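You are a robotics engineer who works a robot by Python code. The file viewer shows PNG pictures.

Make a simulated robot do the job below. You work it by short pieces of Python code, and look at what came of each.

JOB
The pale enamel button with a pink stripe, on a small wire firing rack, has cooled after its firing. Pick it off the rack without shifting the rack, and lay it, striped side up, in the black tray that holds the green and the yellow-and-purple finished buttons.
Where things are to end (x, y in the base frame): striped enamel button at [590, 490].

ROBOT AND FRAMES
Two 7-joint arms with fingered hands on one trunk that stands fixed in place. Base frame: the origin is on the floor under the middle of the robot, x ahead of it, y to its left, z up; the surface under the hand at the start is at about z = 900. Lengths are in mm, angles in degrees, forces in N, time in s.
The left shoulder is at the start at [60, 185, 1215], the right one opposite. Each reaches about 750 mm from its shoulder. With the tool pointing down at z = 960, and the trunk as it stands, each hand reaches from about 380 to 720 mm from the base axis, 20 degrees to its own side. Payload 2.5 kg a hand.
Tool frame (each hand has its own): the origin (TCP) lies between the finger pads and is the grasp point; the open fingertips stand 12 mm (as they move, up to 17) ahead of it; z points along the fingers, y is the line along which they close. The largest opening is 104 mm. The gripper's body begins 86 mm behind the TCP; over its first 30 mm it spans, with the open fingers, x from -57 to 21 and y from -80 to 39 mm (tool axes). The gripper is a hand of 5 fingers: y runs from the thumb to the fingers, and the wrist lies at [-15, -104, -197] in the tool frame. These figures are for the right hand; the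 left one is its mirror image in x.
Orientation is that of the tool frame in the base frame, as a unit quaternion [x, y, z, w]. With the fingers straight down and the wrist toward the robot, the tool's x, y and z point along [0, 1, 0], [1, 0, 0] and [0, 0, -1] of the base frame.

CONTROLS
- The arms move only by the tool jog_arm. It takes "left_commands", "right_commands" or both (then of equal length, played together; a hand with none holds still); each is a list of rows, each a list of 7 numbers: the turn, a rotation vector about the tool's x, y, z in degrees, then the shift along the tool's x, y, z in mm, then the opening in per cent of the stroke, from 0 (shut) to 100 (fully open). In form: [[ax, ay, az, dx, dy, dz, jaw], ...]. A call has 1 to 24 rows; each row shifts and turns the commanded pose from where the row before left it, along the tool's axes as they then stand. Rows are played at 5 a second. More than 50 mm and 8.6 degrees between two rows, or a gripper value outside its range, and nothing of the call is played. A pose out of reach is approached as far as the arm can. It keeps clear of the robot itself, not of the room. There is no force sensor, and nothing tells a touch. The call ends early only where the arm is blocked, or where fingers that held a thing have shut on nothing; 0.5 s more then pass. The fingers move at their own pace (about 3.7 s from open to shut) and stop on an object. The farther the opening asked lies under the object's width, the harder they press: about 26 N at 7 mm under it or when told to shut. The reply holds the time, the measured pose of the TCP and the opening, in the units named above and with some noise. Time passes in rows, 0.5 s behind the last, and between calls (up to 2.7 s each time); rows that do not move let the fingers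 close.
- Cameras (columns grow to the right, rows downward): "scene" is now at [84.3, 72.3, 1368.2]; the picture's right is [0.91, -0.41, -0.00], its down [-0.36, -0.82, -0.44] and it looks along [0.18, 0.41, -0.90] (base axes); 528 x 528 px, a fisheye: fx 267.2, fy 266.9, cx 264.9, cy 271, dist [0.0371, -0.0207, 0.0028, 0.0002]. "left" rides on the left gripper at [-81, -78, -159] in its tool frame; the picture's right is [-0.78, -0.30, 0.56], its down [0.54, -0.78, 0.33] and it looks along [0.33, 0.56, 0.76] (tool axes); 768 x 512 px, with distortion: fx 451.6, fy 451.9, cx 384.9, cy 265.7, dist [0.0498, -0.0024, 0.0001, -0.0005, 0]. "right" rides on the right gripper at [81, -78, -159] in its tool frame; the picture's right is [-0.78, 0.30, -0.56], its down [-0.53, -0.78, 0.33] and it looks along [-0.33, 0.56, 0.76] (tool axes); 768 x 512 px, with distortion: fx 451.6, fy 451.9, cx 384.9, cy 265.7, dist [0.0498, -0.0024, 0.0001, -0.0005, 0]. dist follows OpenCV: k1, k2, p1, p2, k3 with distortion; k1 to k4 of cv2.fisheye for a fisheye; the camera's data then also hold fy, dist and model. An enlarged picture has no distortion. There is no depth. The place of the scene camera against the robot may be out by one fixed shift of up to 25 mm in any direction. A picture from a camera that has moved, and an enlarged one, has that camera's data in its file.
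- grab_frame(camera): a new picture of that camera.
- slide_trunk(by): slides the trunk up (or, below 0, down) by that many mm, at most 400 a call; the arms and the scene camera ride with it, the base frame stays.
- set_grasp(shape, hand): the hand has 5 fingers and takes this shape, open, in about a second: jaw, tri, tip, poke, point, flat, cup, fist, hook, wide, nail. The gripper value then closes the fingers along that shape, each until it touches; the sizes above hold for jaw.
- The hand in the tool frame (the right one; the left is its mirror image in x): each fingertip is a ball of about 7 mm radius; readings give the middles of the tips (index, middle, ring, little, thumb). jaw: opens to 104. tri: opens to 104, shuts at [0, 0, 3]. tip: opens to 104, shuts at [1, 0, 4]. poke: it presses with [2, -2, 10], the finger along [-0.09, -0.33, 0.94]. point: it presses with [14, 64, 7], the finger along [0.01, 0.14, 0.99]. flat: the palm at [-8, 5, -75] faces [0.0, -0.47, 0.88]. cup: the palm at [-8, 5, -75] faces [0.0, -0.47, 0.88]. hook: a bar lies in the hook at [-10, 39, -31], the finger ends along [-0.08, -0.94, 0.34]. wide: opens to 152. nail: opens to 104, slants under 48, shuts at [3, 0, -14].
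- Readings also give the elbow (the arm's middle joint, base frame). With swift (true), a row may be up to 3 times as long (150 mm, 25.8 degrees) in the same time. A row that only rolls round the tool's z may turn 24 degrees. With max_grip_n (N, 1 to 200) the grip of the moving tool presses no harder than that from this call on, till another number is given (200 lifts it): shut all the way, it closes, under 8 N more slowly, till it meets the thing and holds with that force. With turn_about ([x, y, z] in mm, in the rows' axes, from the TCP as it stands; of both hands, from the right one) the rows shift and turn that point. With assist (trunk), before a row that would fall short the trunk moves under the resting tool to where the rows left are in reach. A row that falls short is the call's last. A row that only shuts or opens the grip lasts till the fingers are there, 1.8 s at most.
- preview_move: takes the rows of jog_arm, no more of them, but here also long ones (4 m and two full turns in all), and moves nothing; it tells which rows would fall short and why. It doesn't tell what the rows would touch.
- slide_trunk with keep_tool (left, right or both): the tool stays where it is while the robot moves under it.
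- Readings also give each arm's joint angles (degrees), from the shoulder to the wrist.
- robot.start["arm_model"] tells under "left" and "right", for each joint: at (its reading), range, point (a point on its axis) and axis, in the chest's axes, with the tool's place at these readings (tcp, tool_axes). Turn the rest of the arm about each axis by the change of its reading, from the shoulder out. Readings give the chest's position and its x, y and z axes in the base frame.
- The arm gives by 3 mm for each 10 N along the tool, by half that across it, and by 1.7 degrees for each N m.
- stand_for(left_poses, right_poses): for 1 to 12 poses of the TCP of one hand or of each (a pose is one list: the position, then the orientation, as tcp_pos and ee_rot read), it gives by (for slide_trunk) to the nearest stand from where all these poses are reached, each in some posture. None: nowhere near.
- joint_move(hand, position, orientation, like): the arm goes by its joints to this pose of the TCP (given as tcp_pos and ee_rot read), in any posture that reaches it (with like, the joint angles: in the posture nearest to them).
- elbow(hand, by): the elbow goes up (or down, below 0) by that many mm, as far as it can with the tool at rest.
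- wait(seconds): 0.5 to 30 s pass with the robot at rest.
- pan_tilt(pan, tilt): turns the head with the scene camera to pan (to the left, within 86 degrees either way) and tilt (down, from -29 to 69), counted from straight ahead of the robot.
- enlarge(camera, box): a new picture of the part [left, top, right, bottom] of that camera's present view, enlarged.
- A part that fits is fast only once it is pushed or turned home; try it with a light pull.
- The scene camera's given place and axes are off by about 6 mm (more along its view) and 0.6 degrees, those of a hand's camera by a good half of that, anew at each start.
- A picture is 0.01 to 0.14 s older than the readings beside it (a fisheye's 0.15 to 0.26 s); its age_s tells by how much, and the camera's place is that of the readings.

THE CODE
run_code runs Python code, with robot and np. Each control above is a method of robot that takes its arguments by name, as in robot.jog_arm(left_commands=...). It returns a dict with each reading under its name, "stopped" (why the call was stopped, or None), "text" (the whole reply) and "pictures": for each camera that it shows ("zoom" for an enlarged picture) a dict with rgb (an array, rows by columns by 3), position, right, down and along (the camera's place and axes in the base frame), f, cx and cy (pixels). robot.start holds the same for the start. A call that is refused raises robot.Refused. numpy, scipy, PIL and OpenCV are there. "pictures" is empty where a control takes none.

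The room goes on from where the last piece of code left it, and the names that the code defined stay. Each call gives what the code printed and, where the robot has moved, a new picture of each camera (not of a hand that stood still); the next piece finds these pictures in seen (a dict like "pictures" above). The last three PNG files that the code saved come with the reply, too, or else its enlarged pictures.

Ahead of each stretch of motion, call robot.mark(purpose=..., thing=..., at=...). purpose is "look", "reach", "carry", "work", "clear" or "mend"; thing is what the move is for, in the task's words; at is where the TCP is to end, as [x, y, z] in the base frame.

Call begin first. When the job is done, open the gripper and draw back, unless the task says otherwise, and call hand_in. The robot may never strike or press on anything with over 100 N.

Request:
begin()

```text
The code runs in /workdir/runs/start0.
t: 0.0
left_tcp_pos: [279.3, 343.8, 1110.2]
left_ee_rot: [0.706, 0.708, 0.0, 0.0]
left_opening: 103.6
left_shape: jaw
left_fingertips: [[-5.3, 57.5, 2.9], [10.7, 58.6, 4.2], [28.1, 59.7, 0.0], [43.7, 57.5, -19.2], [0.3, -58.9, 2.9]]
left_joint angles: [61.4, 131.2, -48.2, 138.2, 106.2, -52.7, 17.1]
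left_elbow: [-80.0, 398.2, 1307.5]
right_tcp_pos: [472.7, 43.6, 1091.5]
right_ee_rot: [0.707, 0.708, 0.0, 0.0]
right_opening: 103.8
right_shape: jaw
right_fingertips: [[6.3, 57.4, 2.8], [-10.9, 58.8, 3.7], [-27.7, 58.2, -0.1], [-43.4, 57.4, -18.8], [-0.2, -58.2, 1.8]]
right_joint angles: [93.9, 11.9, -78.7, 96.6, -121.9, 96.5, -100.4]
right_elbow: [325.9, -221.4, 1237.9]
trunk travel left (down, up): [-770.0, 80.0]
chest position: [2.6, 1.0, 1214.9]
chest axes: [[1.0, 0.0004, -0.0025], [-0.0004, 1.0, -0.0018], [0.0025, 0.0018, 1.0]]
head pan, tilt: [66.1, 63.5]
at 0 s; pictures: scene, right, left
```

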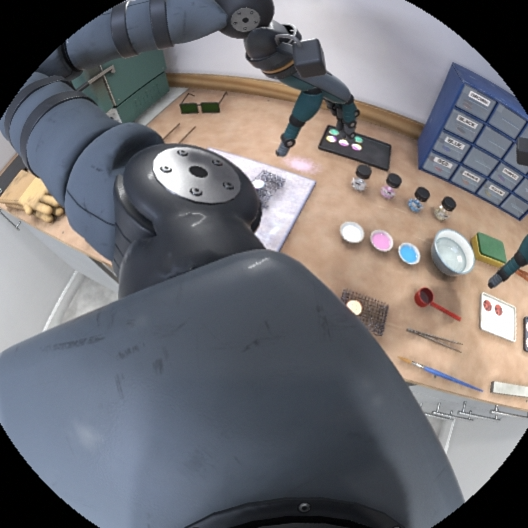

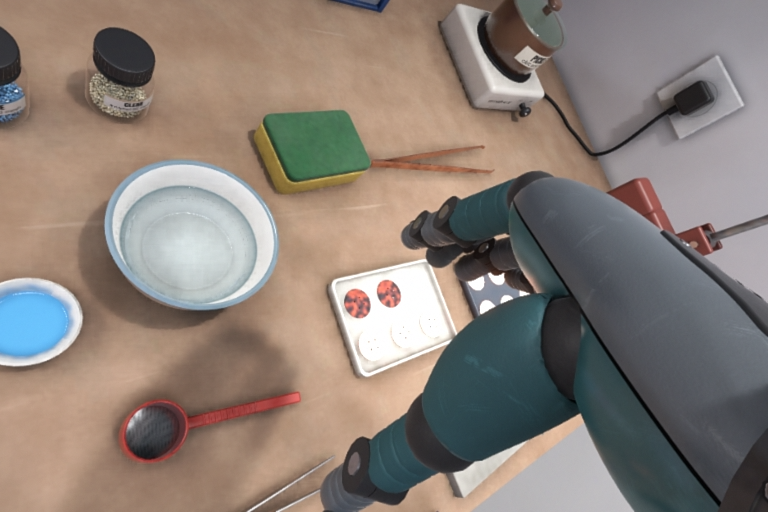

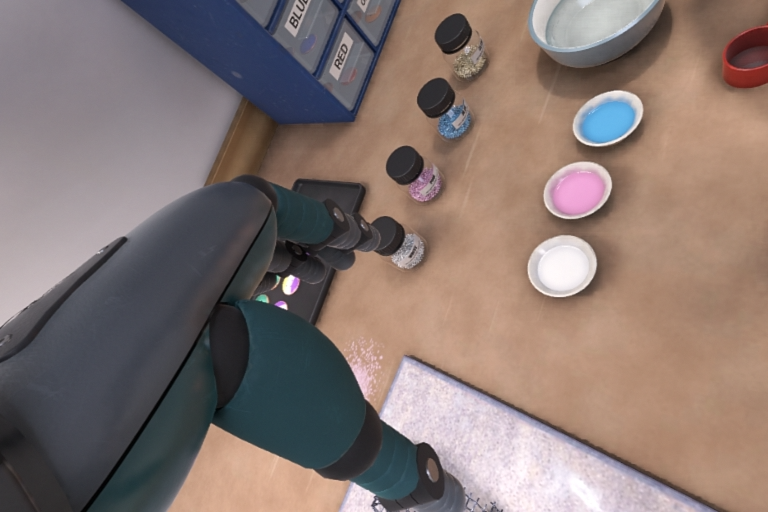

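```python
from PIL import Image
import json
def save(p,name):
    Image.fromarray(np.asarray(p['rgb']).astype('uint8')).save(name)
print(robot.start.keys())
print(robot.start['arm_model'])
Z={}
for n,b in dict(rack1=[235,155,305,225],rack2=[330,275,400,345],tray=[315,110,400,195]).items():
    r=robot.enlarge(camera='scene',box=b)
    p=r['pictures']['zoom'];Z[n]=p
    print(n,{k:v for k,v in p.items() if k!='rgb'},p['rgb'].shape)
    save(p,n+'.png')
print({k:v for k,v in robot.start['pictures']['scene'].items() if k!='rgb'})
```

```text
dict_keys(['stopped', 'text', 't', 'left_tcp_pos', 'left_ee_rot', 'left_opening', 'left_shape', 'left_fingertips', 'left_joint angles', 'left_elbow', 'right_tcp_pos', 'right_ee_rot', 'right_opening', 'right_shape', 'right_fingertips', 'right_joint angles', 'right_elbow', 'trunk travel left (down, up)', 'chest position', 'chest axes', 'head pan, tilt', 'pictures', 'arm_model'])
{'left': {'at': [61.35, 131.18, -48.24, 138.15, 106.18, -52.72, 17.08], 'range': [[-66.0, 170.0], [-23.0, 147.0], [-147.0, 147.0], [2.0, 144.0], [-164.0, 164.0], [-115.0, 115.0], [-172.0, 172.0]], 'point': [[57.0, 122.6, 0.3], [57.0, 182.8, 0.4], [10.1, 243.7, 26.0], [-83.0, 395.6, 92.0], [0.7, 394.0, 99.1], [169.3, 353.6, 95.2], [202.6, 353.7, 51.4]], 'axis': [[0.0, -1.0, -0.0018], [0.4772, -0.0016, 0.8788], [0.5786, -0.7521, -0.3156], [0.0846, 0.4401, -0.8939], [-0.9722, 0.233, 0.0228], [-0.2332, -0.9555, -0.1808], [-0.6051, -0.0029, 0.7962]], 'slides': [False, False, False, False, False, False, False], 'tcp': [274.6, 339.3, -101.7], 'tool_axes': [[-0.0007, 1.0, 0.0032], [1.0, 0.0007, 0.0041], [0.0041, 0.0032, -1.0]]}, 'right': {'at': [93.89, 11.87, -78.69, 96.63, -121.92, 96.53, -100.43], 'range': [[-66.0, 170.0], [-23.0, 147.0], [-147.0, 147.0], [2.0, 144.0],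 [-164.0, 164.0], [-115.0, 115.0], [-172.0, 172.0]], 'point': [[57.0, -127.0, -0.1], [57.0, -187.2, -0.2], [136.1, -203.9, 5.3], [324.3, -223.6, 22.4], [350.2, -145.8, 40.8], [362.9, 23.5, 75.9], [396.1, 23.7, 32.0]], 'axis': [[0.0, -1.0, -0.0018], [0.0702, 0.0018, -0.9975], [0.9762, -0.2059, 0.0683], [-0.1091, -0.1937, 0.975], [0.0734, 0.9766, 0.2022], [-0.7837, 0.1819, -0.5938], [0.6044, 0.003, -0.7967]], 'slides': [False, False, False, False, False, False, False], 'tcp': [467.9, 39.2, -121.0], 'tool_axes': [[-0.0012, 1.0, 0.0029], [1.0, 0.0012, 0.0032], [0.0032, 0.0029, -1.0]]}}
rack1 {'position': array([  84.3,   72.3, 1368.2]), 'right': array([ 0.9143, -0.4051, -0.0015]), 'down': array([-0.3636, -0.8191, -0.4438]), 'along': array([ 0.1785,  0.4063, -0.8961]), 'f': 1817.2, 'cx': 226.4, 'cy': 843.5, 'age_s': 0.199} (528, 528, 3)
rack2 {'position': array([  84.3,   72.3, 1368.2]), 'right': array([ 0.9143, -0.4051, -0.0015]), 'down': array([-0.3636, -0.8191, -0.4438]), 'along': array([ 0.1785,  0.4063, -0.8961]), 'f': 1676.3, 'cx': -415.9, 'cy': -7.8, 'age_s': 0.199} (528, 528, 3)
tray {'position': array([  84.3,   72.3, 1368.2]), 'right': array([ 0.9143, -0.4051, -0.0015]), 'down': array([-0.3636, -0.8191, -0.4438]), 'along': array([ 0.1785,  0.4063, -0.8961]), 'f': 1158.7, 'cx': -213.5, 'cy': 869.5, 'age_s': 0.199} (528, 528, 3)
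{'position': array([  84.3,   72.3, 1368.2]), 'right': array([ 0.9143, -0.4051, -0.0015]), 'down': array([-0.3636, -0.8191, -0.4438]), 'along': array([ 0.1785,  0.4063, -0.8961]), 'f': 267.2, 'cx': 264.9, 'cy': 271.0, 'fy': 266.9, 'dist': array([ 0.0371, -0.0207,  0.0028,  0.0002]), 'model': 'fisheye', 'age_s': 0.199}
at 0 s; pictures: rack1.png, rack2.png, tray.png
```

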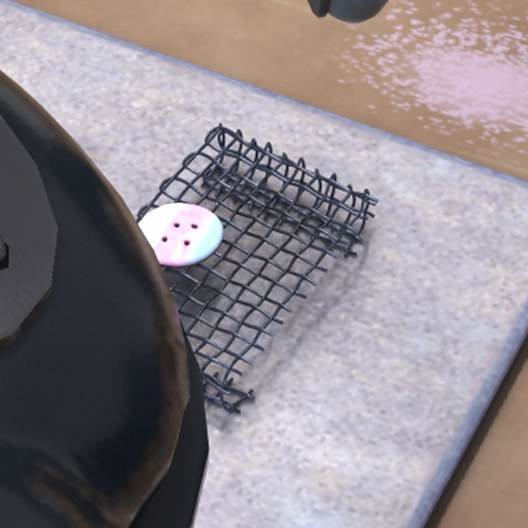

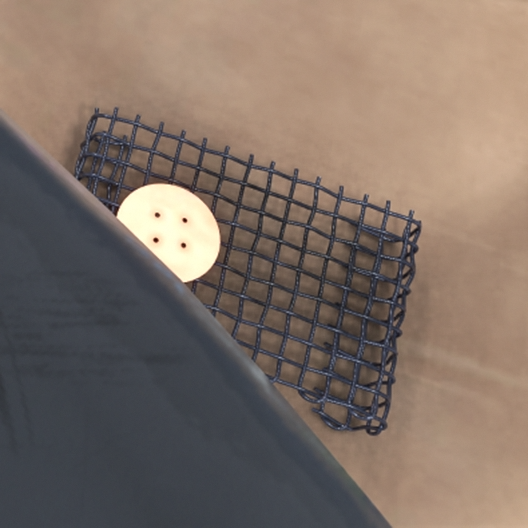

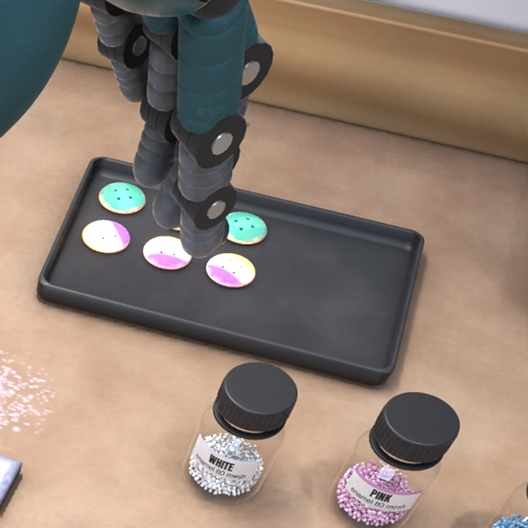

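```python
import cv2
from scipy.spatial.transform import Rotation as Rot
def ray(p,u,v):
    if 'dist' in p and p.get('dist') is not None:
        K=np.array([[p['f'],0,p['cx']],[0,p.get('fy',p['f']),p['cy']],[0,0,1.]])
        pt=np.array([[[u,v]]],float)
        if p.get('model')=='fisheye': x,y=cv2.fisheye.undistortPoints(pt,K,np.array(p['dist'],float))[0,0]
        else: x,y=cv2.undistortPoints(pt,K,np.array(p['dist'],float))[0,0]
    else: x,y=(u-p['cx'])/p['f'],(v-p['cy'])/p['f']
    d=x*np.array(p['right'])+y*np.array(p['down'])+np.array(p['along'])
    return np.array(p['position'],float),d/np.linalg.norm(d)
def onz(p,u,v,z):
    o,d=ray(p,u,v);return o+d*(z-o[2])/d[2]
def proj(p,X):
    X=np.atleast_2d(np.array(X,float))-p['position']
    c=X@np.array([p['right'],p['down'],p['along']]).T
    if 'dist' in p and p.get('dist') is not None:
        K=np.array([[p['f'],0,p['cx']],[0,p.get('fy',p['f']),p['cy']],[0,0,1.]])
        if p.get('model')=='fisheye': return cv2.fisheye.projectPoints(c[None],np.zeros(3),np.zeros(3),K,np.array(p['dist'],float))[0][0]
        return cv2.projectPoints(c,np.zeros(3),np.zeros(3),K,np.array(p['dist'],float))[0][:,0]
    return c[:,:2]/c[:,2:]*p['f']+[p['cx'],p['cy']]
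def tri(rs):
    A=np.zeros((3,3));b=np.zeros(3)
    for o,d in rs:
        M=np.eye(3)-np.outer(d,d);A+=M;b+=M@o
    X=np.linalg.solve(A,b)
    return X,[np.linalg.norm(np.cross(X-o,d)) for o,d in rs]
np.set_printoptions(precision=2,suppress=True)
for z in (900,915,930,945):
    print(z,onz(Z['rack1'],179,234,z),onz(Z['rack1'],223,232,z),[onz(Z['rack1'],*q,z) for q in [(220,126),(378,200),(240,410)]])
for q in [(95,157),(425,232),(385,378),(37,290),(231,270),(245,228)]:
    print(onz(Z['tray'],*q,908))
print(proj(Z['tray'],[590,490,903]))
S0=robot.start['pictures']
# table height by triangulation
print(tri([ray(S0['scene'],351.5,233),ray(S0['left'],562,267)]))
print(tri([ray(S0['scene'],409,253),ray(S0['left'],608,120),ray(S0['right'],22,323)]))
print(tri([ray(S0['scene'],315,182),ray(S0['left'],406,356)]))
r=robot.enlarge(camera='scene',box=[238,162,282,206]);p=r['pictures']['zoom'];Z['b']=p;save(p,'b.png')
r=robot.enlarge(camera='left',box=[330,380,528,512]);p=r['pictures']['zoom'];Z['l']=p;save(p,'l.png')
r=robot.enlarge(camera='scene',box=[150,20,420,290]);p=r['pictures']['zoom'];Z['w']=p;save(p,'w.png')
```

```text
900 [257.62 505.65 900.  ] [271.86 500.33 900.  ] [array([291.39, 547.17, 900.  ]), array([327.27, 492.03, 900.  ]), array([245.5, 427. , 900. ])]
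915 [252.07 491.77 915.  ] [265.85 486.62 915.  ] [array([284.75, 531.96, 915.  ]), array([319.48, 478.59, 915.  ]), array([240.34, 415.63, 915.  ])]
930 [246.52 477.89 930.  ] [259.84 472.91 930.  ] [array([278.12, 516.74, 930.  ]), array([311.7 , 465.14, 930.  ]), array([235.17, 404.27, 930.  ])]
945 [240.96 464.   945.  ] [253.83 459.19 945.  ] [array([271.48, 501.53, 945.  ]), array([303.92, 451.69, 945.  ]), array([230.01, 392.91, 945.  ])]
[560.67 664.24 908.  ]
[706.38 519.09 908.  ]
[607.09 425.92 908.  ]
[465.04 569.28 908.  ]
[579.21 537.77 908.  ]
[608.55 566.78 908.  ]
[[289.54 322.45]]
(array([351.23, 271.22, 948.2 ]), [np.float64(5.663772977707979), np.float64(5.663772977707913)])
(array([453.93, 182.71, 929.68]), [np.float64(8.116320262725363), np.float64(8.632051268504702), np.float64(4.154437099254553)])
(array([341.38, 403.4 , 969.1 ]), [np.float64(3.9241019736729617), np.float64(3.924101973672957)])
at 0 s; pictures: b.png, l.png, w.png
```

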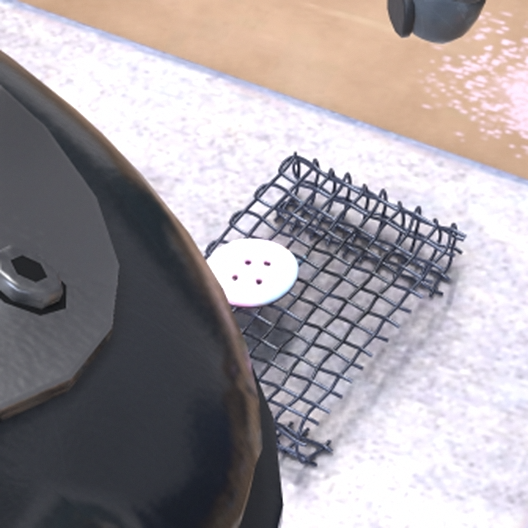

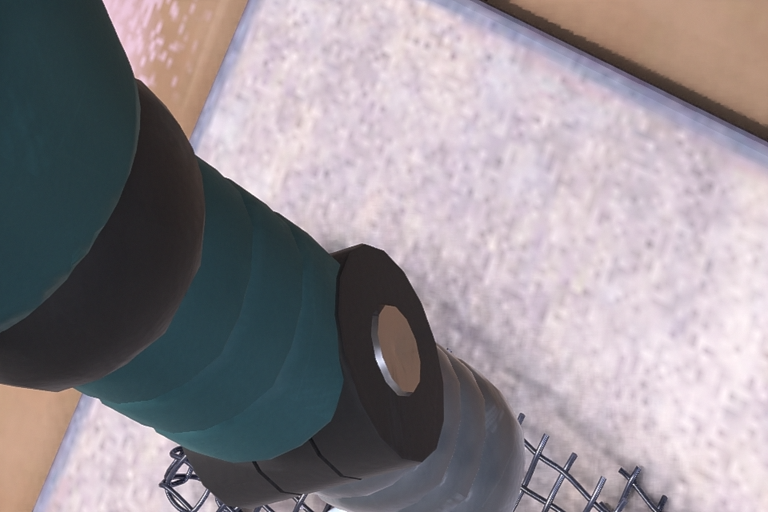

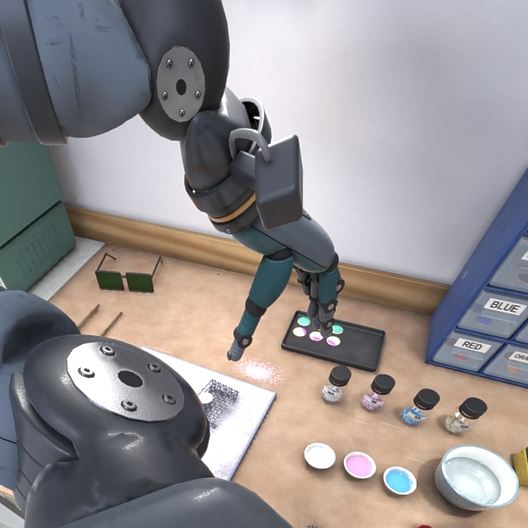

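```python
def enl(cam,box,n):
    r=robot.enlarge(camera=cam,box=box);p=r['pictures']['zoom'];Z[n]=p;save(p,n+'.png');return p
enl('scene',[330,155,480,305],'sj');enl('left',[350,0,768,310],'lj');enl('right',[0,0,560,380],'rj')
for n in ['sj','lj','rj']: print(Z[n]['rgb'].shape)
```

```text
(528, 528, 3)
(512, 768, 3)
(512, 768, 3)
at 0 s; pictures: sj.png, lj.png, rj.png
```

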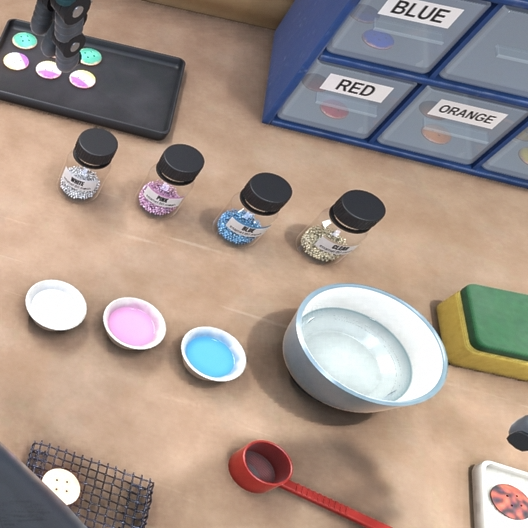

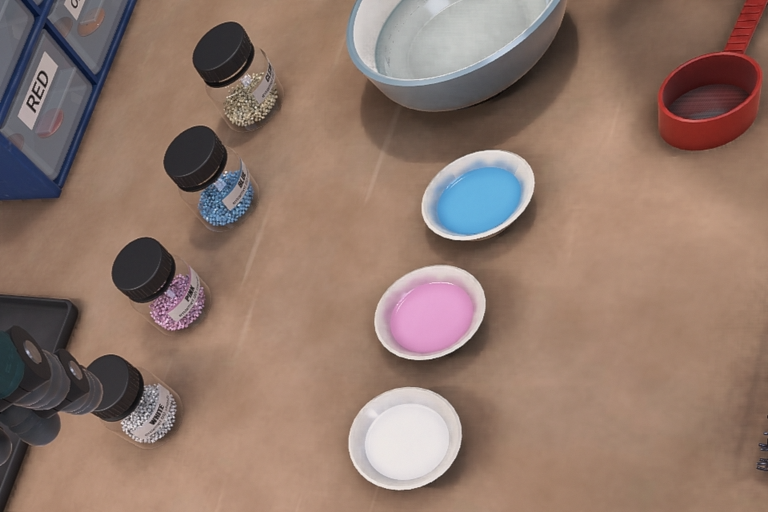

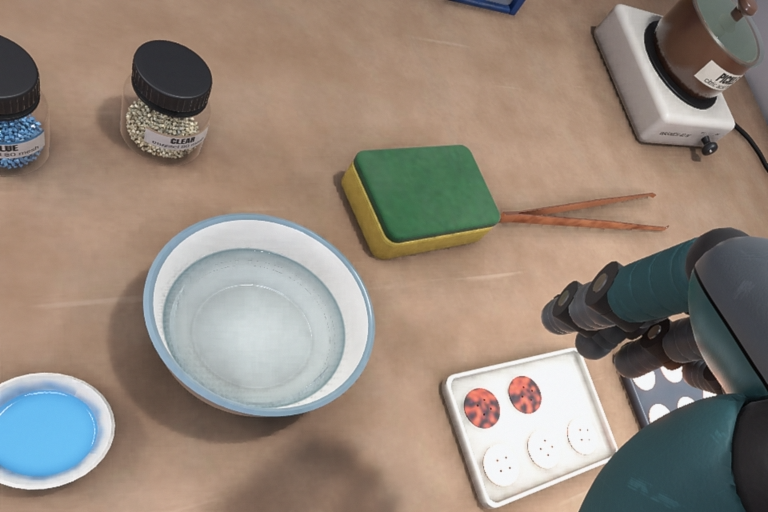

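```python
from scipy.optimize import least_squares
obs={
'clear':[('sj',364,206),('lj',220,47),('rj',172,68)],
'blue':[('sj',269,188),('lj',192,153)],
'pink':[('sj',183,159),('lj',140,264)],
'bd':[('sj',213.5,354),('lj',478,195),('rj',37,431)],
'pd':[('sj',134.5,323),('lj',430,312)],
'wd':[('sj',56,305),('lj',405,438)],
'sift':[('sj',266,462),('lj',712,86),('R',153,431)],
'drawer':[('sj',263,122),('lj',58,197)],
'redb':[('sj',510,502),('rj',482,408)],
'sponge':[('sj',461,288),('rj',355,153)],
}
Z['R']=S0['right'];Z['L']=S0['left'];Z['S']=S0['scene']
obs['board']=[('S',315,182),('L',406,356)]
for k,v in obs.items():
    hs=[ray(Z[n],a,b) for n,a,b in v if n not in('sj','S')]
    if len(hs)>1: print(k,tri(hs))
def pose(r,h): return np.array(r[h+'_tcp_pos'],float),Rot.from_quat(r[h+'_ee_rot'])
def res(x,pr=False):
    out=[]
    for k,v in obs.items():
        rs=[]
        for n,a,b in v:
            o,d=ray(Z[n],a,b)
            if n in('sj','S'): o=o+x[:3];d=Rot.from_rotvec(x[3:6],degrees=True).apply(d)
            elif n in('lj','L'): o=o+x[6:9];d=Rot.from_rotvec(x[9:12],degrees=True).apply(d)
            else: o=o+x[12:15];d=Rot.from_rotvec(x[15:18],degrees=True).apply(d)
            rs.append((o,d))
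        X,e=tri(rs)
        if pr: print(k,X,np.array(e))
        for o,d in rs: out+=list(np.cross(X-o,d)/0.7)
    out+=list(x[:3]/14)+list(x[3:6]/0.5)+list(x[6:9]/2.5)+list(x[9:12]/.3)+list(x[12:15]/2.5)+list(x[15:18]/.3)
    return np.array(out)
s=least_squares(res,np.zeros(18));print(s.x);res(s.x,True);cal=s.x
for h in('left','right'):
    P,R=pose(robot.start,h)
    T=P+R.apply(robot.start[h+'_fingertips'])
    print(h,proj(Z['w'],T),proj(Z['w'],T-cal[:3]))
```

```text
clear (array([637.59, 238.39, 952.32]), [np.float64(2.4354481399814514), np.float64(2.4354481399813874)])
bd (array([458.14, 181.03, 912.7 ]), [np.float64(1.7165300868840634), np.float64(1.7165300868839797)])
sift (array([432.02,  85.22, 916.89]), [np.float64(1.7905577742527412), np.float64(1.7905577742526406)])
[-8.95  1.1  -7.46 -0.89  0.02  0.09  0.97  0.28  1.39  0.16 -0.18  0.03
 -0.68 -0.32 -1.15  0.11  0.13 -0.01]
clear [634.47 238.23 956.53] [0.76 0.37 0.42]
blue [573.14 286.36 957.1 ] [0.13 0.13]
pink [526.3  344.87 956.55] [0.08 0.08]
bd [456.93 181.53 917.5 ] [0.56 0.3  0.33]
pd [415.   232.67 916.97] [0.26 0.26]
wd [363.86 275.32 916.51] [0.38 0.38]
sift [430.5   87.71 922.21] [0.78 0.67 0.42]
drawer [714.02 399.57 890.08] [0.11 0.11]
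redb [592.56 -12.01 905.31] [0.25 0.25]
sponge [697.05 146.99 918.73] [0.39 0.39]
board [369.11 438.07 905.28] [0.61 0.61]
left [[313.05 345.72]
 [306.68 338.6 ]
 [301.07 327.06]
 [296.83 305.37]
 [225.77 370.09]] [[321.57 338.79]
 [314.95 331.71]
 [309.18 320.07]
 [305.12 297.86]
 [233.41 363.17]]
right [[620.29 483.61]
 [636.17 497.13]
 [656.97 509.57]
 [699.93 515.51]
 [544.8  531.7 ]] [[635.99 477.64]
 [652.46 491.3 ]
 [674.2  503.76]
 [719.48 509.34]
 [560.38 526.15]]
at 0 s; pictures: none, as the robot has not moved
```

```python
def corr(p,x=None):
    x=cal if x is None else x
    q=dict(p);R=Rot.from_rotvec(x[3:6],degrees=True)
    q['position']=p['position']+x[:3]
    for k in('right','down','along'): q[k]=R.apply(p[k])
    return q
P,R=pose(robot.start,'left');print(proj(corr(Z['w']),P+R.apply(robot.start['left_fingertips'])))
c=corr(Z['b'])
for z in (920,930,940):
    print(z,onz(c,252,271.5,z),onz(c,299,270,z),[onz(c,*q,z) for q in [(293,158),(460,240),(318,432)]])
for q in [(95,157),(425,232),(385,372),(37,284),(231,270),(245,228)]:
    print(onz(corr(Z['tray']),*q,908))
print(proj(corr(Z['tray']),[590,490,903]))
print('kiln',[onz(corr(Z['S']),*q,900) for q in [(168,88),(135,122),(185,88)]])
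def Ryaw(a): return Rot.from_euler('z',a,degrees=True)*Rot.from_matrix(np.array([[0,1,0],[1,0,0],[0,0,-1.]]).T)
def rows_for(P0,R0,poses):
    rows=[];P,R=np.array(P0,float),R0
    for Pn,Rn,j in poses:
        rows.append([float(v) for v in list((R.inv()*Rn).as_rotvec(degrees=True))+list(R.inv().apply(np.array(Pn)-P))+[j]])
        P,R=np.array(Pn,float),Rn
    return rows
def line(P0,R0,P1,R1,n,j0,j1):
    out=[];rv=(R0.inv()*R1).as_rotvec()
    for i in range(1,n+1):
        t=i/n;s=t*t*(3-2*t)
        out.append((np.array(P0)+(np.array(P1)-P0)*s,R0*Rot.from_rotvec(rv*s),j0+(j1-j0)*t))
    return out
for yaw in (38,20,50):
    q=list(Ryaw(yaw).as_quat())
    print(yaw,robot.stand_for(left_poses=[[238,465,980]+q,[238,465,925]+q,[420,480,1000]+q,[590,490,960]+q,[590,490,900]+q])['text'])
    ps=line(P,R,[238,465,985],Ryaw(yaw),10,100,40)+[([238,465,925],Ryaw(yaw),40),([238,465,1000],Ryaw(yaw),40),([590,490,1000],Ryaw(yaw),40),([590,490,900],Ryaw(yaw),40)]
    print(robot.preview_move(left_commands=rows_for(P,R,ps))['text'])
```

```text
[[321.42 333.75]
 [314.83 326.53]
 [309.13 314.68]
 [305.23 292.08]
 [232.63 357.9 ]]
920 [235.92 469.14 920.  ] [248.88 464.13 920.  ] [array([265.4 , 506.19, 920.  ]), array([297.65, 455.75, 920.  ]), array([229.46, 406.72, 920.  ])]
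930 [232.28 460.16 930.  ] [244.94 455.26 930.  ] [array([261.09, 496.37, 930.  ]), array([292.61, 447.07, 930.  ]), array([225.97, 399.16, 930.  ])]
940 [228.64 451.18 940.  ] [241.01 446.4  940.  ] [array([256.78, 486.55, 940.  ]), array([287.56, 438.4 , 940.  ]), array([222.47, 391.6 , 940.  ])]
[533.75 638.04 908.  ]
[677.3  500.27 908.  ]
[585.6  414.69 908.  ]
[445.28 552.23 908.  ]
[553.8  517.95 908.  ]
[581.67 545.63 908.  ]
[[307.99 290.92]]
kiln [array([ 139.22, 1161.42,  900.  ]), array([-11.19, 964.11, 900.  ]), array([ 199.75, 1110.51,  900.  ])]
38 by: None
every row is in reach
left fingertips at the last pose, as now bent (base frame): [[639.0, 519.0, 899.0], [630.0, 533.0, 898.0], [620.0, 547.0, 902.0], [608.0, 557.0, 921.0], [543.0, 452.0, 900.0]]
20 by: None
every row is in reach
left fingertips at the last pose, as now bent (base frame): [[646.0, 502.0, 899.0], [642.0, 518.0, 898.0], [637.0, 535.0, 902.0], [629.0, 548.0, 921.0], [534.0, 468.0, 900.0]]
50 by: None
every row is in reach
left fingertips at the last pose, as now bent (base frame): [[632.0, 528.0, 899.0], [620.0, 540.0, 898.0], [607.0, 552.0, 902.0], [594.0, 559.0, 921.0], [552.0, 443.0, 900.0]]
at 0 s; pictures: scene
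```

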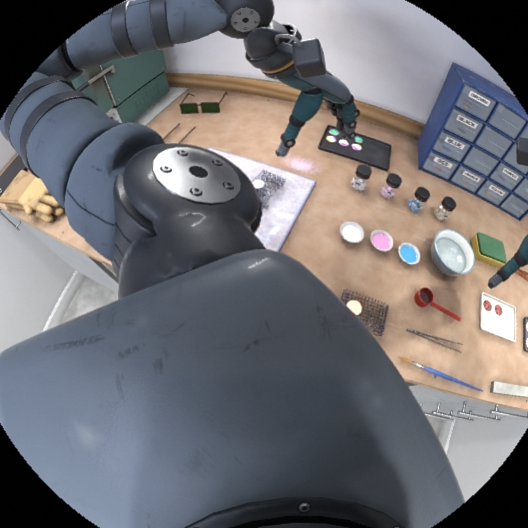

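```python
q=[float(v) for v in Ryaw(38).as_quat()]
for X in ([233,460,985],[233,460,925],[420,480,1000],[590,490,960],[590,490,900]):
    r=robot.stand_for(left_poses=[X+q]);print(X,r['text'])
print(r.keys())
ps=line(P,R,[233,460,985],Ryaw(38),10,100,40)
r=robot.preview_move(left_commands=rows_for(P,R,ps));print(r)
```

```text
[233, 460, 985] by: 0.0
[233, 460, 925] by: 0.0
[420, 480, 1000] by: 0.0
[590, 490, 960] by: None
[590, 490, 900] by: None
dict_keys(['stopped', 'text', 'by', 'pictures'])
{'stopped': None, 'text': 'every row is in reach\nleft fingertips at the last pose, as now bent (base frame): [[282.0, 490.0, 984.0], [272.0, 504.0, 983.0], [263.0, 518.0, 987.0], [251.0, 528.0, 1006.0], [186.0, 422.0, 985.0]]', 'every row is in reach': '', 'left fingertips at the last pose, as now bent (base frame)': [[282.0, 490.0, 984.0], [272.0, 504.0, 983.0], [263.0, 518.0, 987.0], [251.0, 528.0, 1006.0], [186.0, 422.0, 985.0]], 'pictures': {}}
at 0 s; pictures: scene
```

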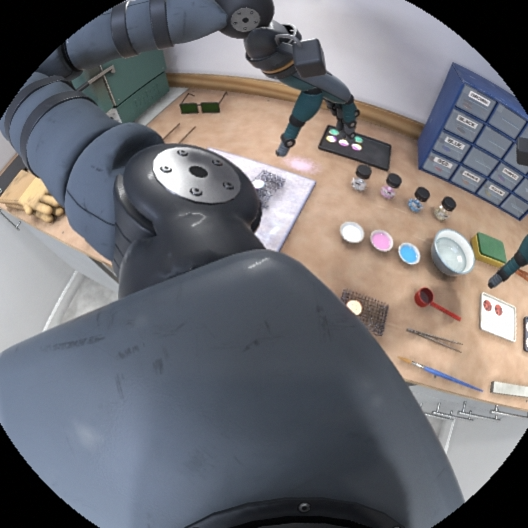

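```python
robot.mark(purpose='reach',thing='striped enamel button',at=[233,460,928])
r=robot.set_grasp(shape='nail',hand='left')
P,R=pose(r,'left');R=Ryaw(0)
CP,CR=np.array([233,460,975.]),Ryaw(36)
r=robot.jog_arm(left_commands=rows_for(P,R,line(P,R,CP,CR,11,100,37)))
print(r['text']);H1=r
```

```text
t: 3.6
left_tcp_pos: [233.9, 458.9, 976.1]
left_ee_rot: [0.455, 0.891, -0.001, 0.0]
left_opening: 41.0
left_shape: nail
left_fingertips: [[-0.9, 26.8, -14.5], [8.9, -4.8, -47.2], [24.8, -7.4, -54.9], [37.1, -8.3, -62.0], [-0.4, -27.9, -14.6]]
left_joint angles: [64.1, 132.6, -90.9, 134.8, 51.6, -38.8, 62.4]
left_elbow: [-89.4, 397.2, 1289.6]
right_tcp_pos: [473.0, 43.5, 1091.7]
right_ee_rot: [0.707, 0.708, -0.002, 0.0]
right_opening: 103.8
right_shape: jaw
right_fingertips: [[6.3, 57.4, 2.8], [-10.9, 58.8, 3.7], [-27.7, 58.2, -0.1], [-43.4, 57.4, -18.8], [-0.2, -58.2, 1.8]]
right_joint angles: [93.9, 11.9, -78.7, 96.5, -121.8, 96.5, -100.6]
right_elbow: [325.9, -221.4, 1237.9]
left joints allow a turn about the tool's z of: [20.0, -100.0]
trunk travel left (down, up): [-770.0, 80.0]
chest position: [2.4, 1.3, 1214.9]
chest axes: [[1.0, 0.0, -0.0023], [0.0, 1.0, -0.0021], [0.0023, 0.0021, 1.0]]
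head pan, tilt: [66.1, 63.5]
at 4 s; pictures: scene, left
```

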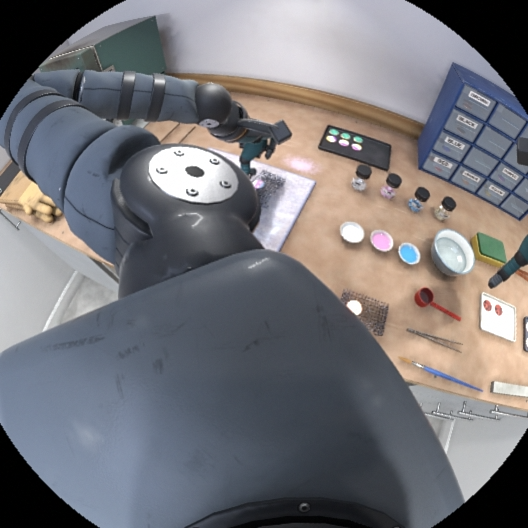

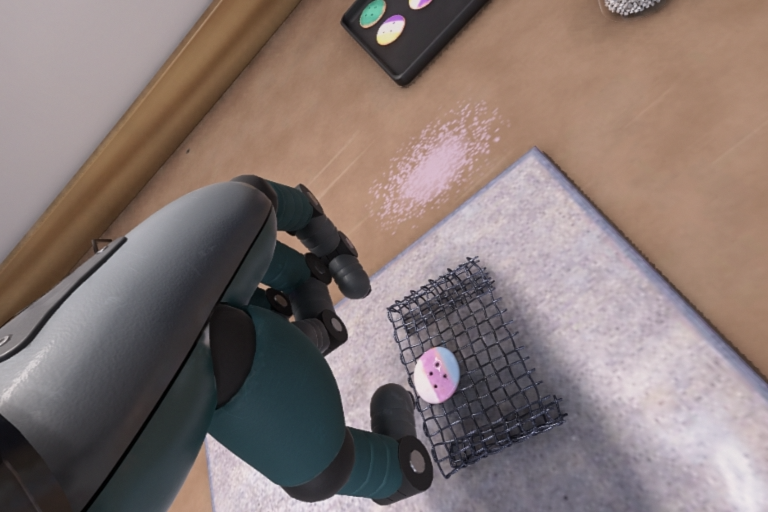

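```python
Z['L1']=seen['left'];Z['S1']=seen['scene']
enl('left',[373,333,501,418],'l1b');enl('left',[290,240,650,480],'l1w');enl('scene',[232,145,296,209],'s1')
```

```text
at 4 s; pictures: l1b.png, l1w.png, s1.png
```

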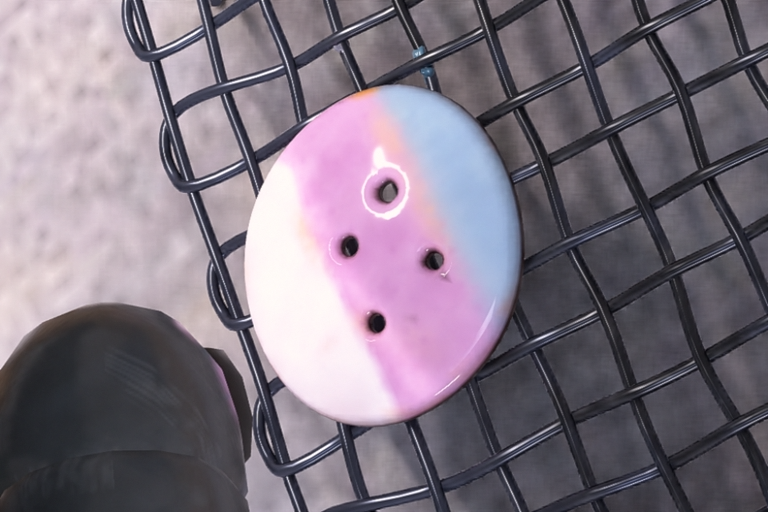

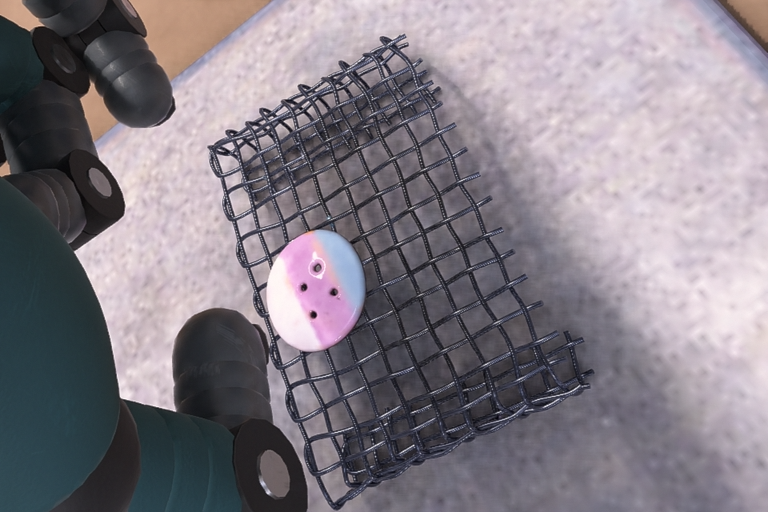

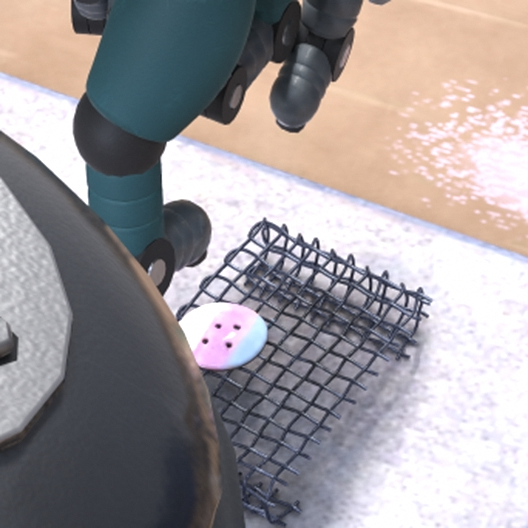

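```python
print(tri([ray(Z['l1b'],386.3,254.3),ray(corr(Z['s1']),222.3,335.3)]))
print(tri([ray(Z['L1'],535,148),ray(Z['L'],406,356)]))
P,R=pose(H1,'left');T=P+R.apply(H1['left_fingertips'])
print(proj(Z['l1w'],T[[0,4]]),proj(corr(Z['s1']),T[[0,4]]))
for n in('L1','l1b','l1w'): print({k:v for k,v in Z[n].items() if k!='rgb'})
ends=[(440,103),(454,125),(466,149),(479,174),(491,199),(501,229),(513,252),(526,276),(541,303),(582,340),(593,372)]
for z in (925,935): print(z,np.array([proj(Z['l'],onz(Z['l1w'],*e,z))[0] for e in ends]).T)
enl('left',[330,0,600,180],'l1t');enl('scene',[295,115,375,195],'s1t')
im=Image.fromarray(Z['L']['rgb']).crop((240,250,440,400)).resize((1000,750),Image.BICUBIC);im.save('Lc.png')
```

```text
(array([229.34, 455.83, 936.07]), [np.float64(1.4865023932362502), np.float64(1.486502393236517)])
(array([367.69, 437.21, 904.55]), [np.float64(1.4903382450894915), np.float64(1.490338245089324)])
[[140.77  94.4 ]
 [222.2  356.91]] [[278.43 108.47]
 [170.96 235.35]]
{'position': array([ 217.1,  348.4, 1133.4]), 'right': array([ 0.22, -0.8 , -0.56]), 'down': array([-0.94, -0.02, -0.33]), 'along': array([ 0.25,  0.6 , -0.76]), 'f': 451.6, 'cx': 384.9, 'cy': 265.7, 'fy': 451.9, 'dist': array([ 0.05, -0.  ,  0.  , -0.  ,  0.  ]), 'model': 'radial', 'age_s': 0.03}
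{'position': array([ 217.1,  348.4, 1133.4]), 'right': array([ 0.22, -0.8 , -0.56]), 'down': array([-0.94, -0.02, -0.33]), 'along': array([ 0.25,  0.6 , -0.76]), 'f': 2719.9, 'cx': 71.3, 'cy': -401.3, 'age_s': 0.03}
{'position': array([ 217.1,  348.4, 1133.4]), 'right': array([ 0.22, -0.8 , -0.56]), 'down': array([-0.94, -0.02, -0.33]), 'along': array([ 0.25,  0.6 , -0.76]), 'f': 974.7, 'cx': 204.4, 'cy': 55.3, 'age_s': 0.03}
925 [[366.7  392.   416.36 441.95 466.43 491.75 514.74 538.94 566.2  619.34
  645.24]
 [294.39 311.27 331.27 351.65 372.4  399.57 417.8  436.38 456.86 472.63
  500.15]]
935 [[364.87 389.67 413.51 438.56 462.51 487.26 509.74 533.37 559.99 611.88
  637.12]
 [299.31 315.92 335.58 355.61 375.99 402.65 420.53 438.76 458.84 474.3
  501.24]]
at 4 s; pictures: l1t.png, s1t.png, Lc.png
```

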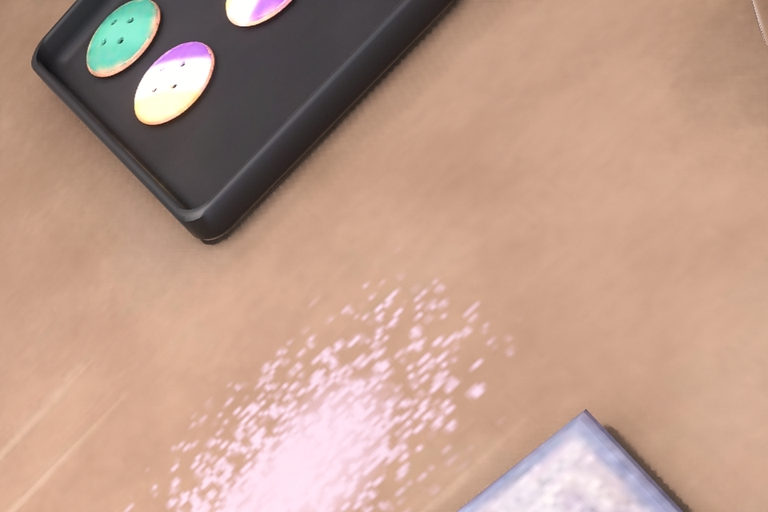

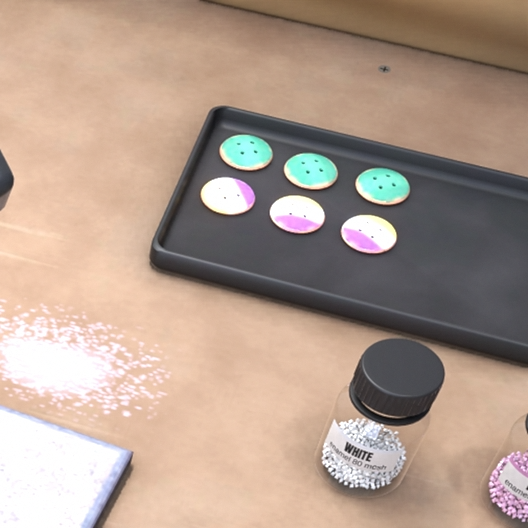

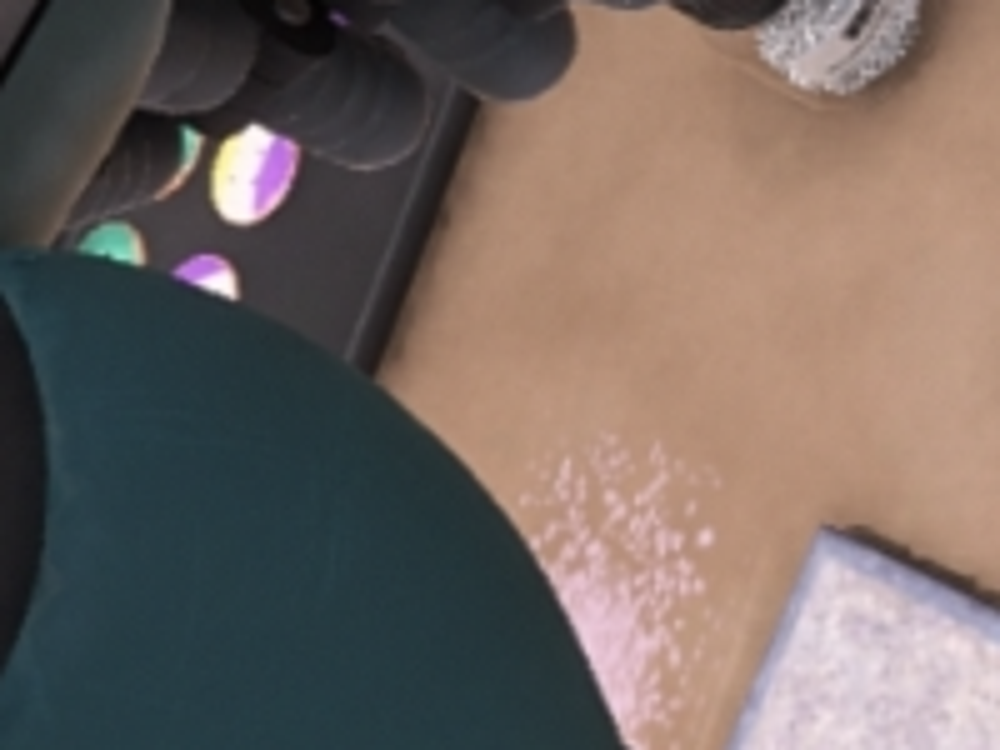

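```python
camof=lambda n: {'s':0,'S':0,'l':1,'L':1,'r':2,'R':2}[n[0]]
Z['sb']=Z['b'];Z['sw']=Z['w']
obs['board']=[('s1t',132,452),('L',404.8,355.2),('l1t',585,410)]
obs['button']=[('l1b',386.3,254.3),('s1',222.3,335.3),('sb',252.5,271.5)]
obs['g1']=[('l1t',118,31),('s1t',246.5,148.5)]
obs['y1']=[('l1t',169,77),('s1t',229,192)]
obs['spot']=[('l1t',476,390),('L',381,357.3)]
obs['w1']=[('l',522,415),('l1w',513,252)]
obs['w2']=[('l',547,435),('l1w',526,276)]
obs['w3']=[('l',575,455),('l1w',541,303)]
obs['w4']=[('l',638,468),('l1w',582,340),('s1',299,508)]
obs['c1']=[('l1w',405,36),('s1',428,291)]
obs['c2']=[('l1w',408,44),('s1',432,301)]
obs['e1']=[('l1w',454,125),('s1',376,375)]
obs.pop('drawer',None)
P,R=pose(H1,'left');T=P+R.apply(H1['left_fingertips'])
P0,R0=pose(robot.start,'left');T0=P0+R0.apply(robot.start['left_fingertips'])
known=[('l1w',135.5,91,T[0]),('l1w',216,351,T[4]),('s1',294,105,T[0]),('s1',186,226,T[4])]
def cc(n,x):
    p=Z[n];i=camof(n)*6
    M=np.array([p['right'],p['down'],p['along']]).T
    M2=M@Rot.from_rotvec(x[i+3:i+6],degrees=True).as_matrix()
    q=dict(p);q['position']=p['position']+M@x[i:i+3];q['right'],q['down'],q['along']=M2.T
    return q
def res2(x,pr=False):
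    out=[]
    for k,v in obs.items():
        rs=[ray(cc(n,x),a,b) for n,a,b in v]
        X,e=tri(rs)
        if pr: print(k,X,np.array(e))
        for o,d in rs: out+=list(np.cross(X-o,d)/(0.25+0.001*np.linalg.norm(X-o)))
    for n,a,b,X in known:
        o,d=ray(cc(n,x),a,b);e=np.cross(X-o,d);out+=list(e/0.5)
        if pr: print('known',n,e)
    out+=list(x[:3]/14)+list(x[3:6]/0.5)+list(x[6:9]/[2,2,3])+list(x[9:12]/.3)+list(x[12:15]/[2,2,3])+list(x[15:18]/.3)
    return np.array(out)
s=least_squares(res2,np.zeros(18),loss='soft_l1');X2=s.x;print(X2);res2(X2,True)
def crop(n,box,k,name,circ=()):
    im=Image.fromarray(Z[n]['rgb']).crop(box).resize(((box[2]-box[0])*k,(box[3]-box[1])*k),Image.BICUBIC)
    a=np.array(im)
    for u,v,rr in circ: cv2.circle(a,(int((u+.5-box[0])*k),int((v+.5-box[1])*k)),int(rr*k),(0,255,0),1)
    Image.fromarray(a).save(name)
crop('s1',(140,50,460,528),2,'a.png',[(294,105,24),(186,226,26)])
crop('l1w',(80,20,610,420),2,'b.png',[(135.5,91,36),(216,351,42)])
```

```text
[-9.53 13.27  4.09 -0.32  0.03 -0.44  2.44  0.9  -1.06  0.08 -0.47  0.14
 -0.93  2.81  0.7  -0.15 -0.38 -0.17]
clear [629.49 237.74 957.07] [0.8  0.56 0.25]
blue [567.21 285.38 958.69] [0.31 0.31]
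pink [519.67 343.08 959.27] [0.1 0.1]
bd [453.97 181.22 916.03] [0.62 0.26 0.39]
pd [412.02 232.28 915.63] [0.15 0.15]
wd [360.96 274.93 915.03] [0.12 0.12]
sift [428.04  87.12 919.6 ] [0.59 0.55 0.37]
redb [590.38 -11.97 902.92] [0.37 0.37]
sponge [691.1  147.29 919.96] [0.43 0.43]
board [367.53 437.02 907.07] [0.16 0.24 0.19]
button [227.93 459.86 929.62] [0.07 0.05 0.11]
g1 [529.11 605.23 907.39] [0.21 0.21]
y1 [504.21 580.24 905.38] [0.09 0.09]
spot [382.06 466.23 899.28] [0.07 0.07]
w1 [243.62 417.01 927.15] [0.16 0.16]
w2 [238.98 413.76 926.83] [0.01 0.01]
w3 [234.2  410.48 925.38] [0.02 0.02]
w4 [229.2  405.43 911.47] [0.26 0.03 0.29]
c1 [288.13 445.77 936.1 ] [0.2 0.2]
c2 [289.43 447.35 930.07] [0.96 0.96]
e1 [272.11 441.04 913.11] [1.79 1.79]
known l1w [0.32 0.   0.09]
known l1w [0.08 0.02 0.01]
known s1 [-0.53  0.08 -0.18]
known s1 [ 0.29 -0.11  0.  ]
at 4 s; pictures: a.png, b.png
```

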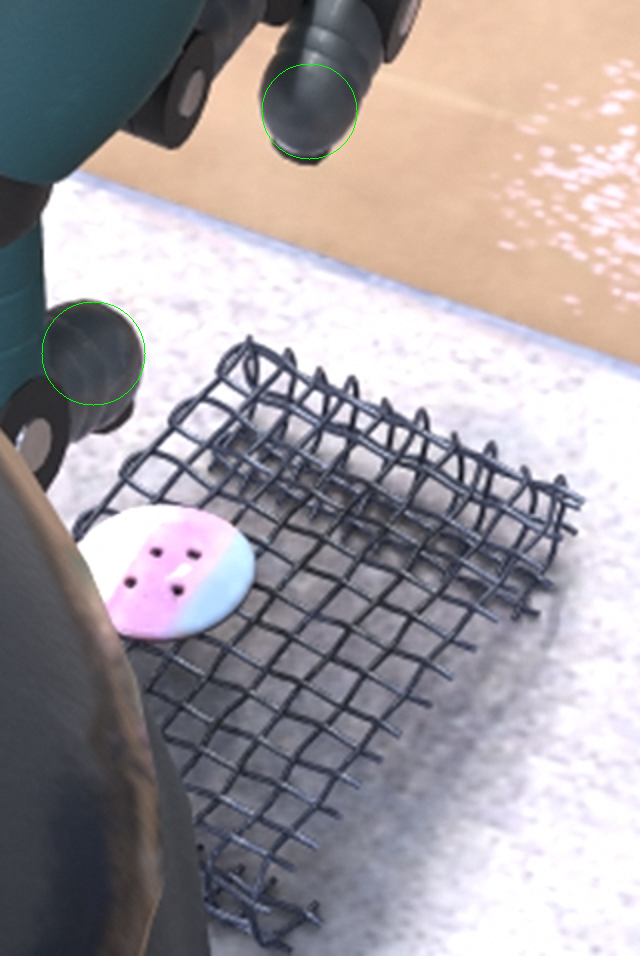

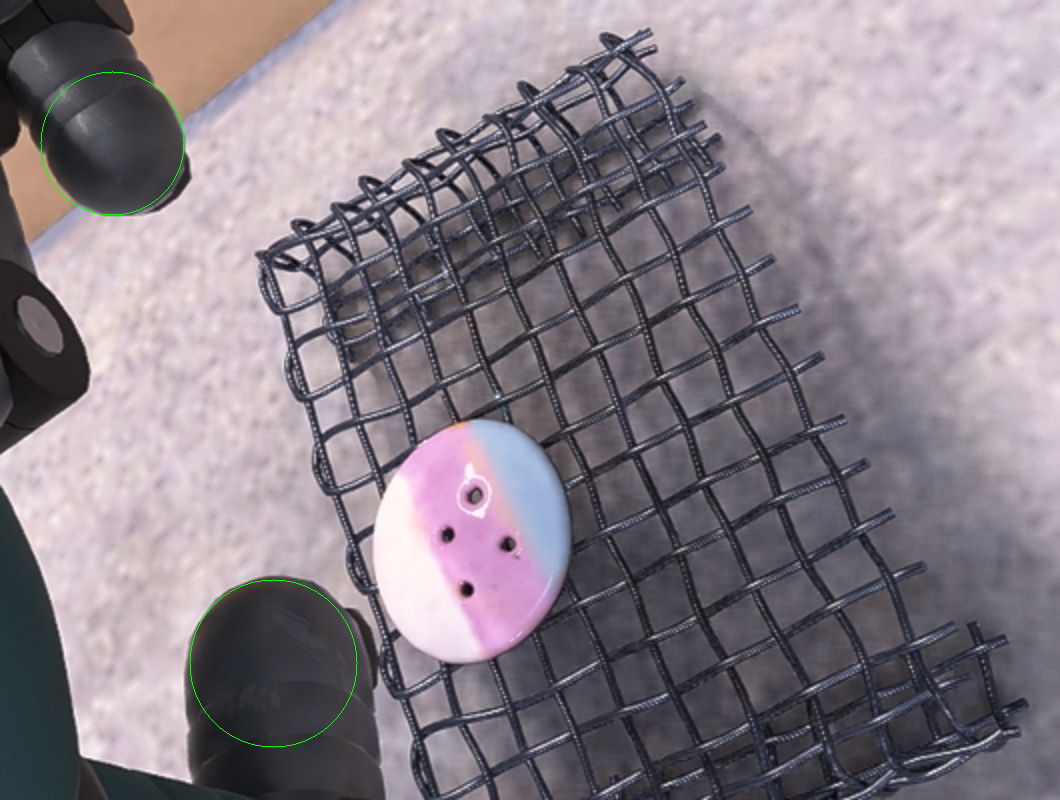

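```python
for k in('c1','c2','e1'): obs.pop(k,None)
s=least_squares(res2,X2,loss='soft_l1');X2=s.x;print(X2);res2(X2,True)
le=np.array([(751,210),(774,259),(800,310),(823,356),(845,419),(869,465),(893,513),(925,566),(958,627),(652,33),(657,47)])/2+[80,20]-.5
se=np.array([(497,618),(476,650),(453,677),(431,706),(401,734),(382,759),(362,785),(339,816),(318,849),(302,878),(585,501),(578,530)])/2+[140,50]-.5
for a in le:
    c=[tri([ray(cc('l1w',X2),*a),ray(cc('s1',X2),*b)]) for b in se]
    i=int(np.argmin([e[1][0] for e in c]));print(a,i,c[i][0],round(c[i][1][0],2))
rim=[(395,85),(440,94),(480,127),(510,178),(523,240),(517,300),(493,353),(455,395),(410,420),(365,426),(315,411),(275,372),(251,318),(245,260),(257,197),(287,145),(335,103)]
rs=np.array([(256,565),(245,535),(220,514),(175,505),(130,510),(95,528),(248,595),(222,622),(185,636),(150,639),(120,633)])/2+[140,50]-.5
def fitc(Q):
    A=np.c_[2*Q[:,:2],np.ones(len(Q))];k=np.linalg.lstsq(A,(Q[:,:2]**2).sum(1),rcond=None)[0];rr=np.sqrt(k[2]+k[0]**2+k[1]**2)
    return k[:2],round(2*rr,2),round(np.std(np.linalg.norm(Q[:,:2]-k[:2],axis=1)),2)
for z in (925,926,927,928,929):
    print(z,fitc(np.array([onz(cc('l1b',X2),*q,z) for q in rim])),fitc(np.array([onz(cc('s1',X2),*q,z) for q in rs])))
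C=np.array([onz(cc('l1w',X2),*q,925.5) for q in [(211,148),(392,44),(580,384),(335,508)]]);print(C)
for i in range(4): d=C[(i+1)%4]-C[i];print(np.linalg.norm(d),np.degrees(np.arctan2(d[1],d[0])))
# nails
print('index nail',tri([ray(cc('l1w',X2),171,116),ray(cc('s1',X2),289.5,131)]),T[0])
print('thumb nail',tri([ray(cc('l1w',X2),266,338),ray(cc('s1',X2),200,262)]),T[4])
enl('left',[310,250,406,314],'lni');enl('left',[350,372,446,436],'lnt')
```

```text
[-9.27 13.38  3.51 -0.33 -0.01 -0.42  2.41  0.9  -1.14  0.09 -0.45  0.15
 -0.84  2.94  0.8  -0.15 -0.36 -0.18]
clear [629.54 237.47 956.95] [0.77 0.53 0.26]
blue [567.29 285.17 958.57] [0.29 0.29]
pink [519.72 342.9  959.18] [0.09 0.09]
bd [454.02 180.97 915.85] [0.62 0.27 0.39]
pd [412.07 232.09 915.44] [0.15 0.15]
wd [360.99 274.79 914.86] [0.11 0.11]
sift [428.07  86.8  919.42] [0.57 0.56 0.38]
redb [590.6  -12.4  902.54] [0.38 0.38]
sponge [691.53 147.03 919.47] [0.43 0.43]
board [367.45 436.83 907.18] [0.1  0.23 0.22]
button [227.9  459.96 929.48] [0.17 0.03 0.16]
g1 [528.37 604.33 908.03] [0.2 0.2]
y1 [503.51 579.4  906.02] [0.09 0.09]
spot [381.98 465.98 899.48] [0.05 0.05]
w1 [243.64 416.99 927.03] [0.14 0.14]
w2 [239.   413.74 926.7 ] [0. 0.]
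w3 [234.22 410.46 925.25] [0.01 0.01]
w4 [229.17 405.42 911.36] [0.29 0.08 0.38]
known l1w [ 0.29 -0.03  0.05]
known l1w [ 0.06  0.   -0.  ]
known s1 [-0.49  0.09 -0.14]
known s1 [ 0.33 -0.07  0.05]
[455.  124.5] 0 [270.04 433.96 927.42] 0.17
[466.5 149. ] 1 [265.11 430.95 925.86] 0.02
[479.5 174.5] 2 [259.34 426.65 926.96] 0.02
[491.  197.5] 3 [254.67 423.84 925.78] 0.07
[502. 229.] 4 [248.08 420.15 926.55] 0.0
[514. 252.] 5 [243.58 416.9  926.63] 0.0
[526. 276.] 6 [239.04 413.84 926.37] 0.0
[542.  302.5] 7 [234.08 410.23 925.8 ] 0.25
[558.5 333. ] 8 [228.85 406.26 925.47] 0.08
[405.5  36. ] 10 [291.74 449.94 927.28] 0.15
[408.  43.] 11 [293.6  454.24 916.83] 0.07
925 (array([228.28, 462.99]), np.float64(27.47), np.float64(0.35)) (array([229.52, 464.29]), np.float64(27.07), np.float64(0.28))
926 (array([228.22, 462.43]), np.float64(27.34), np.float64(0.35)) (array([229.16, 463.38]), np.float64(27.0), np.float64(0.28))
927 (array([228.16, 461.87]), np.float64(27.21), np.float64(0.34)) (array([228.79, 462.46]), np.float64(26.94), np.float64(0.28))
928 (array([228.11, 461.3 ]), np.float64(27.08), np.float64(0.34)) (array([228.43, 461.55]), np.float64(26.88), np.float64(0.28))
929 (array([228.05, 460.74]), np.float64(26.94), np.float64(0.34)) (array([228.06, 460.63]), np.float64(26.82), np.float64(0.28))
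[[259.71 501.76 925.5 ]
 [290.11 454.12 925.5 ]
 [220.07 400.98 925.5 ]
 [183.81 448.08 925.5 ]]
56.50706054983663 -57.454110465156155
87.92293919862175 -142.8127801082824
59.43937758795421 127.5846068726593
92.95986952596894 35.266199231230416
index nail (array([251.65, 465.29, 989.33]), [np.float64(0.45467137093301796), np.float64(0.45467137093326043)]) [256.15 473.91 990.55]
thumb nail (array([215.07, 441.39, 978.1 ]), [np.float64(0.47247115160895226), np.float64(0.4724711516088787)]) [211.55 442.24 990.75]
at 4 s; pictures: lni.png, lnt.png
```

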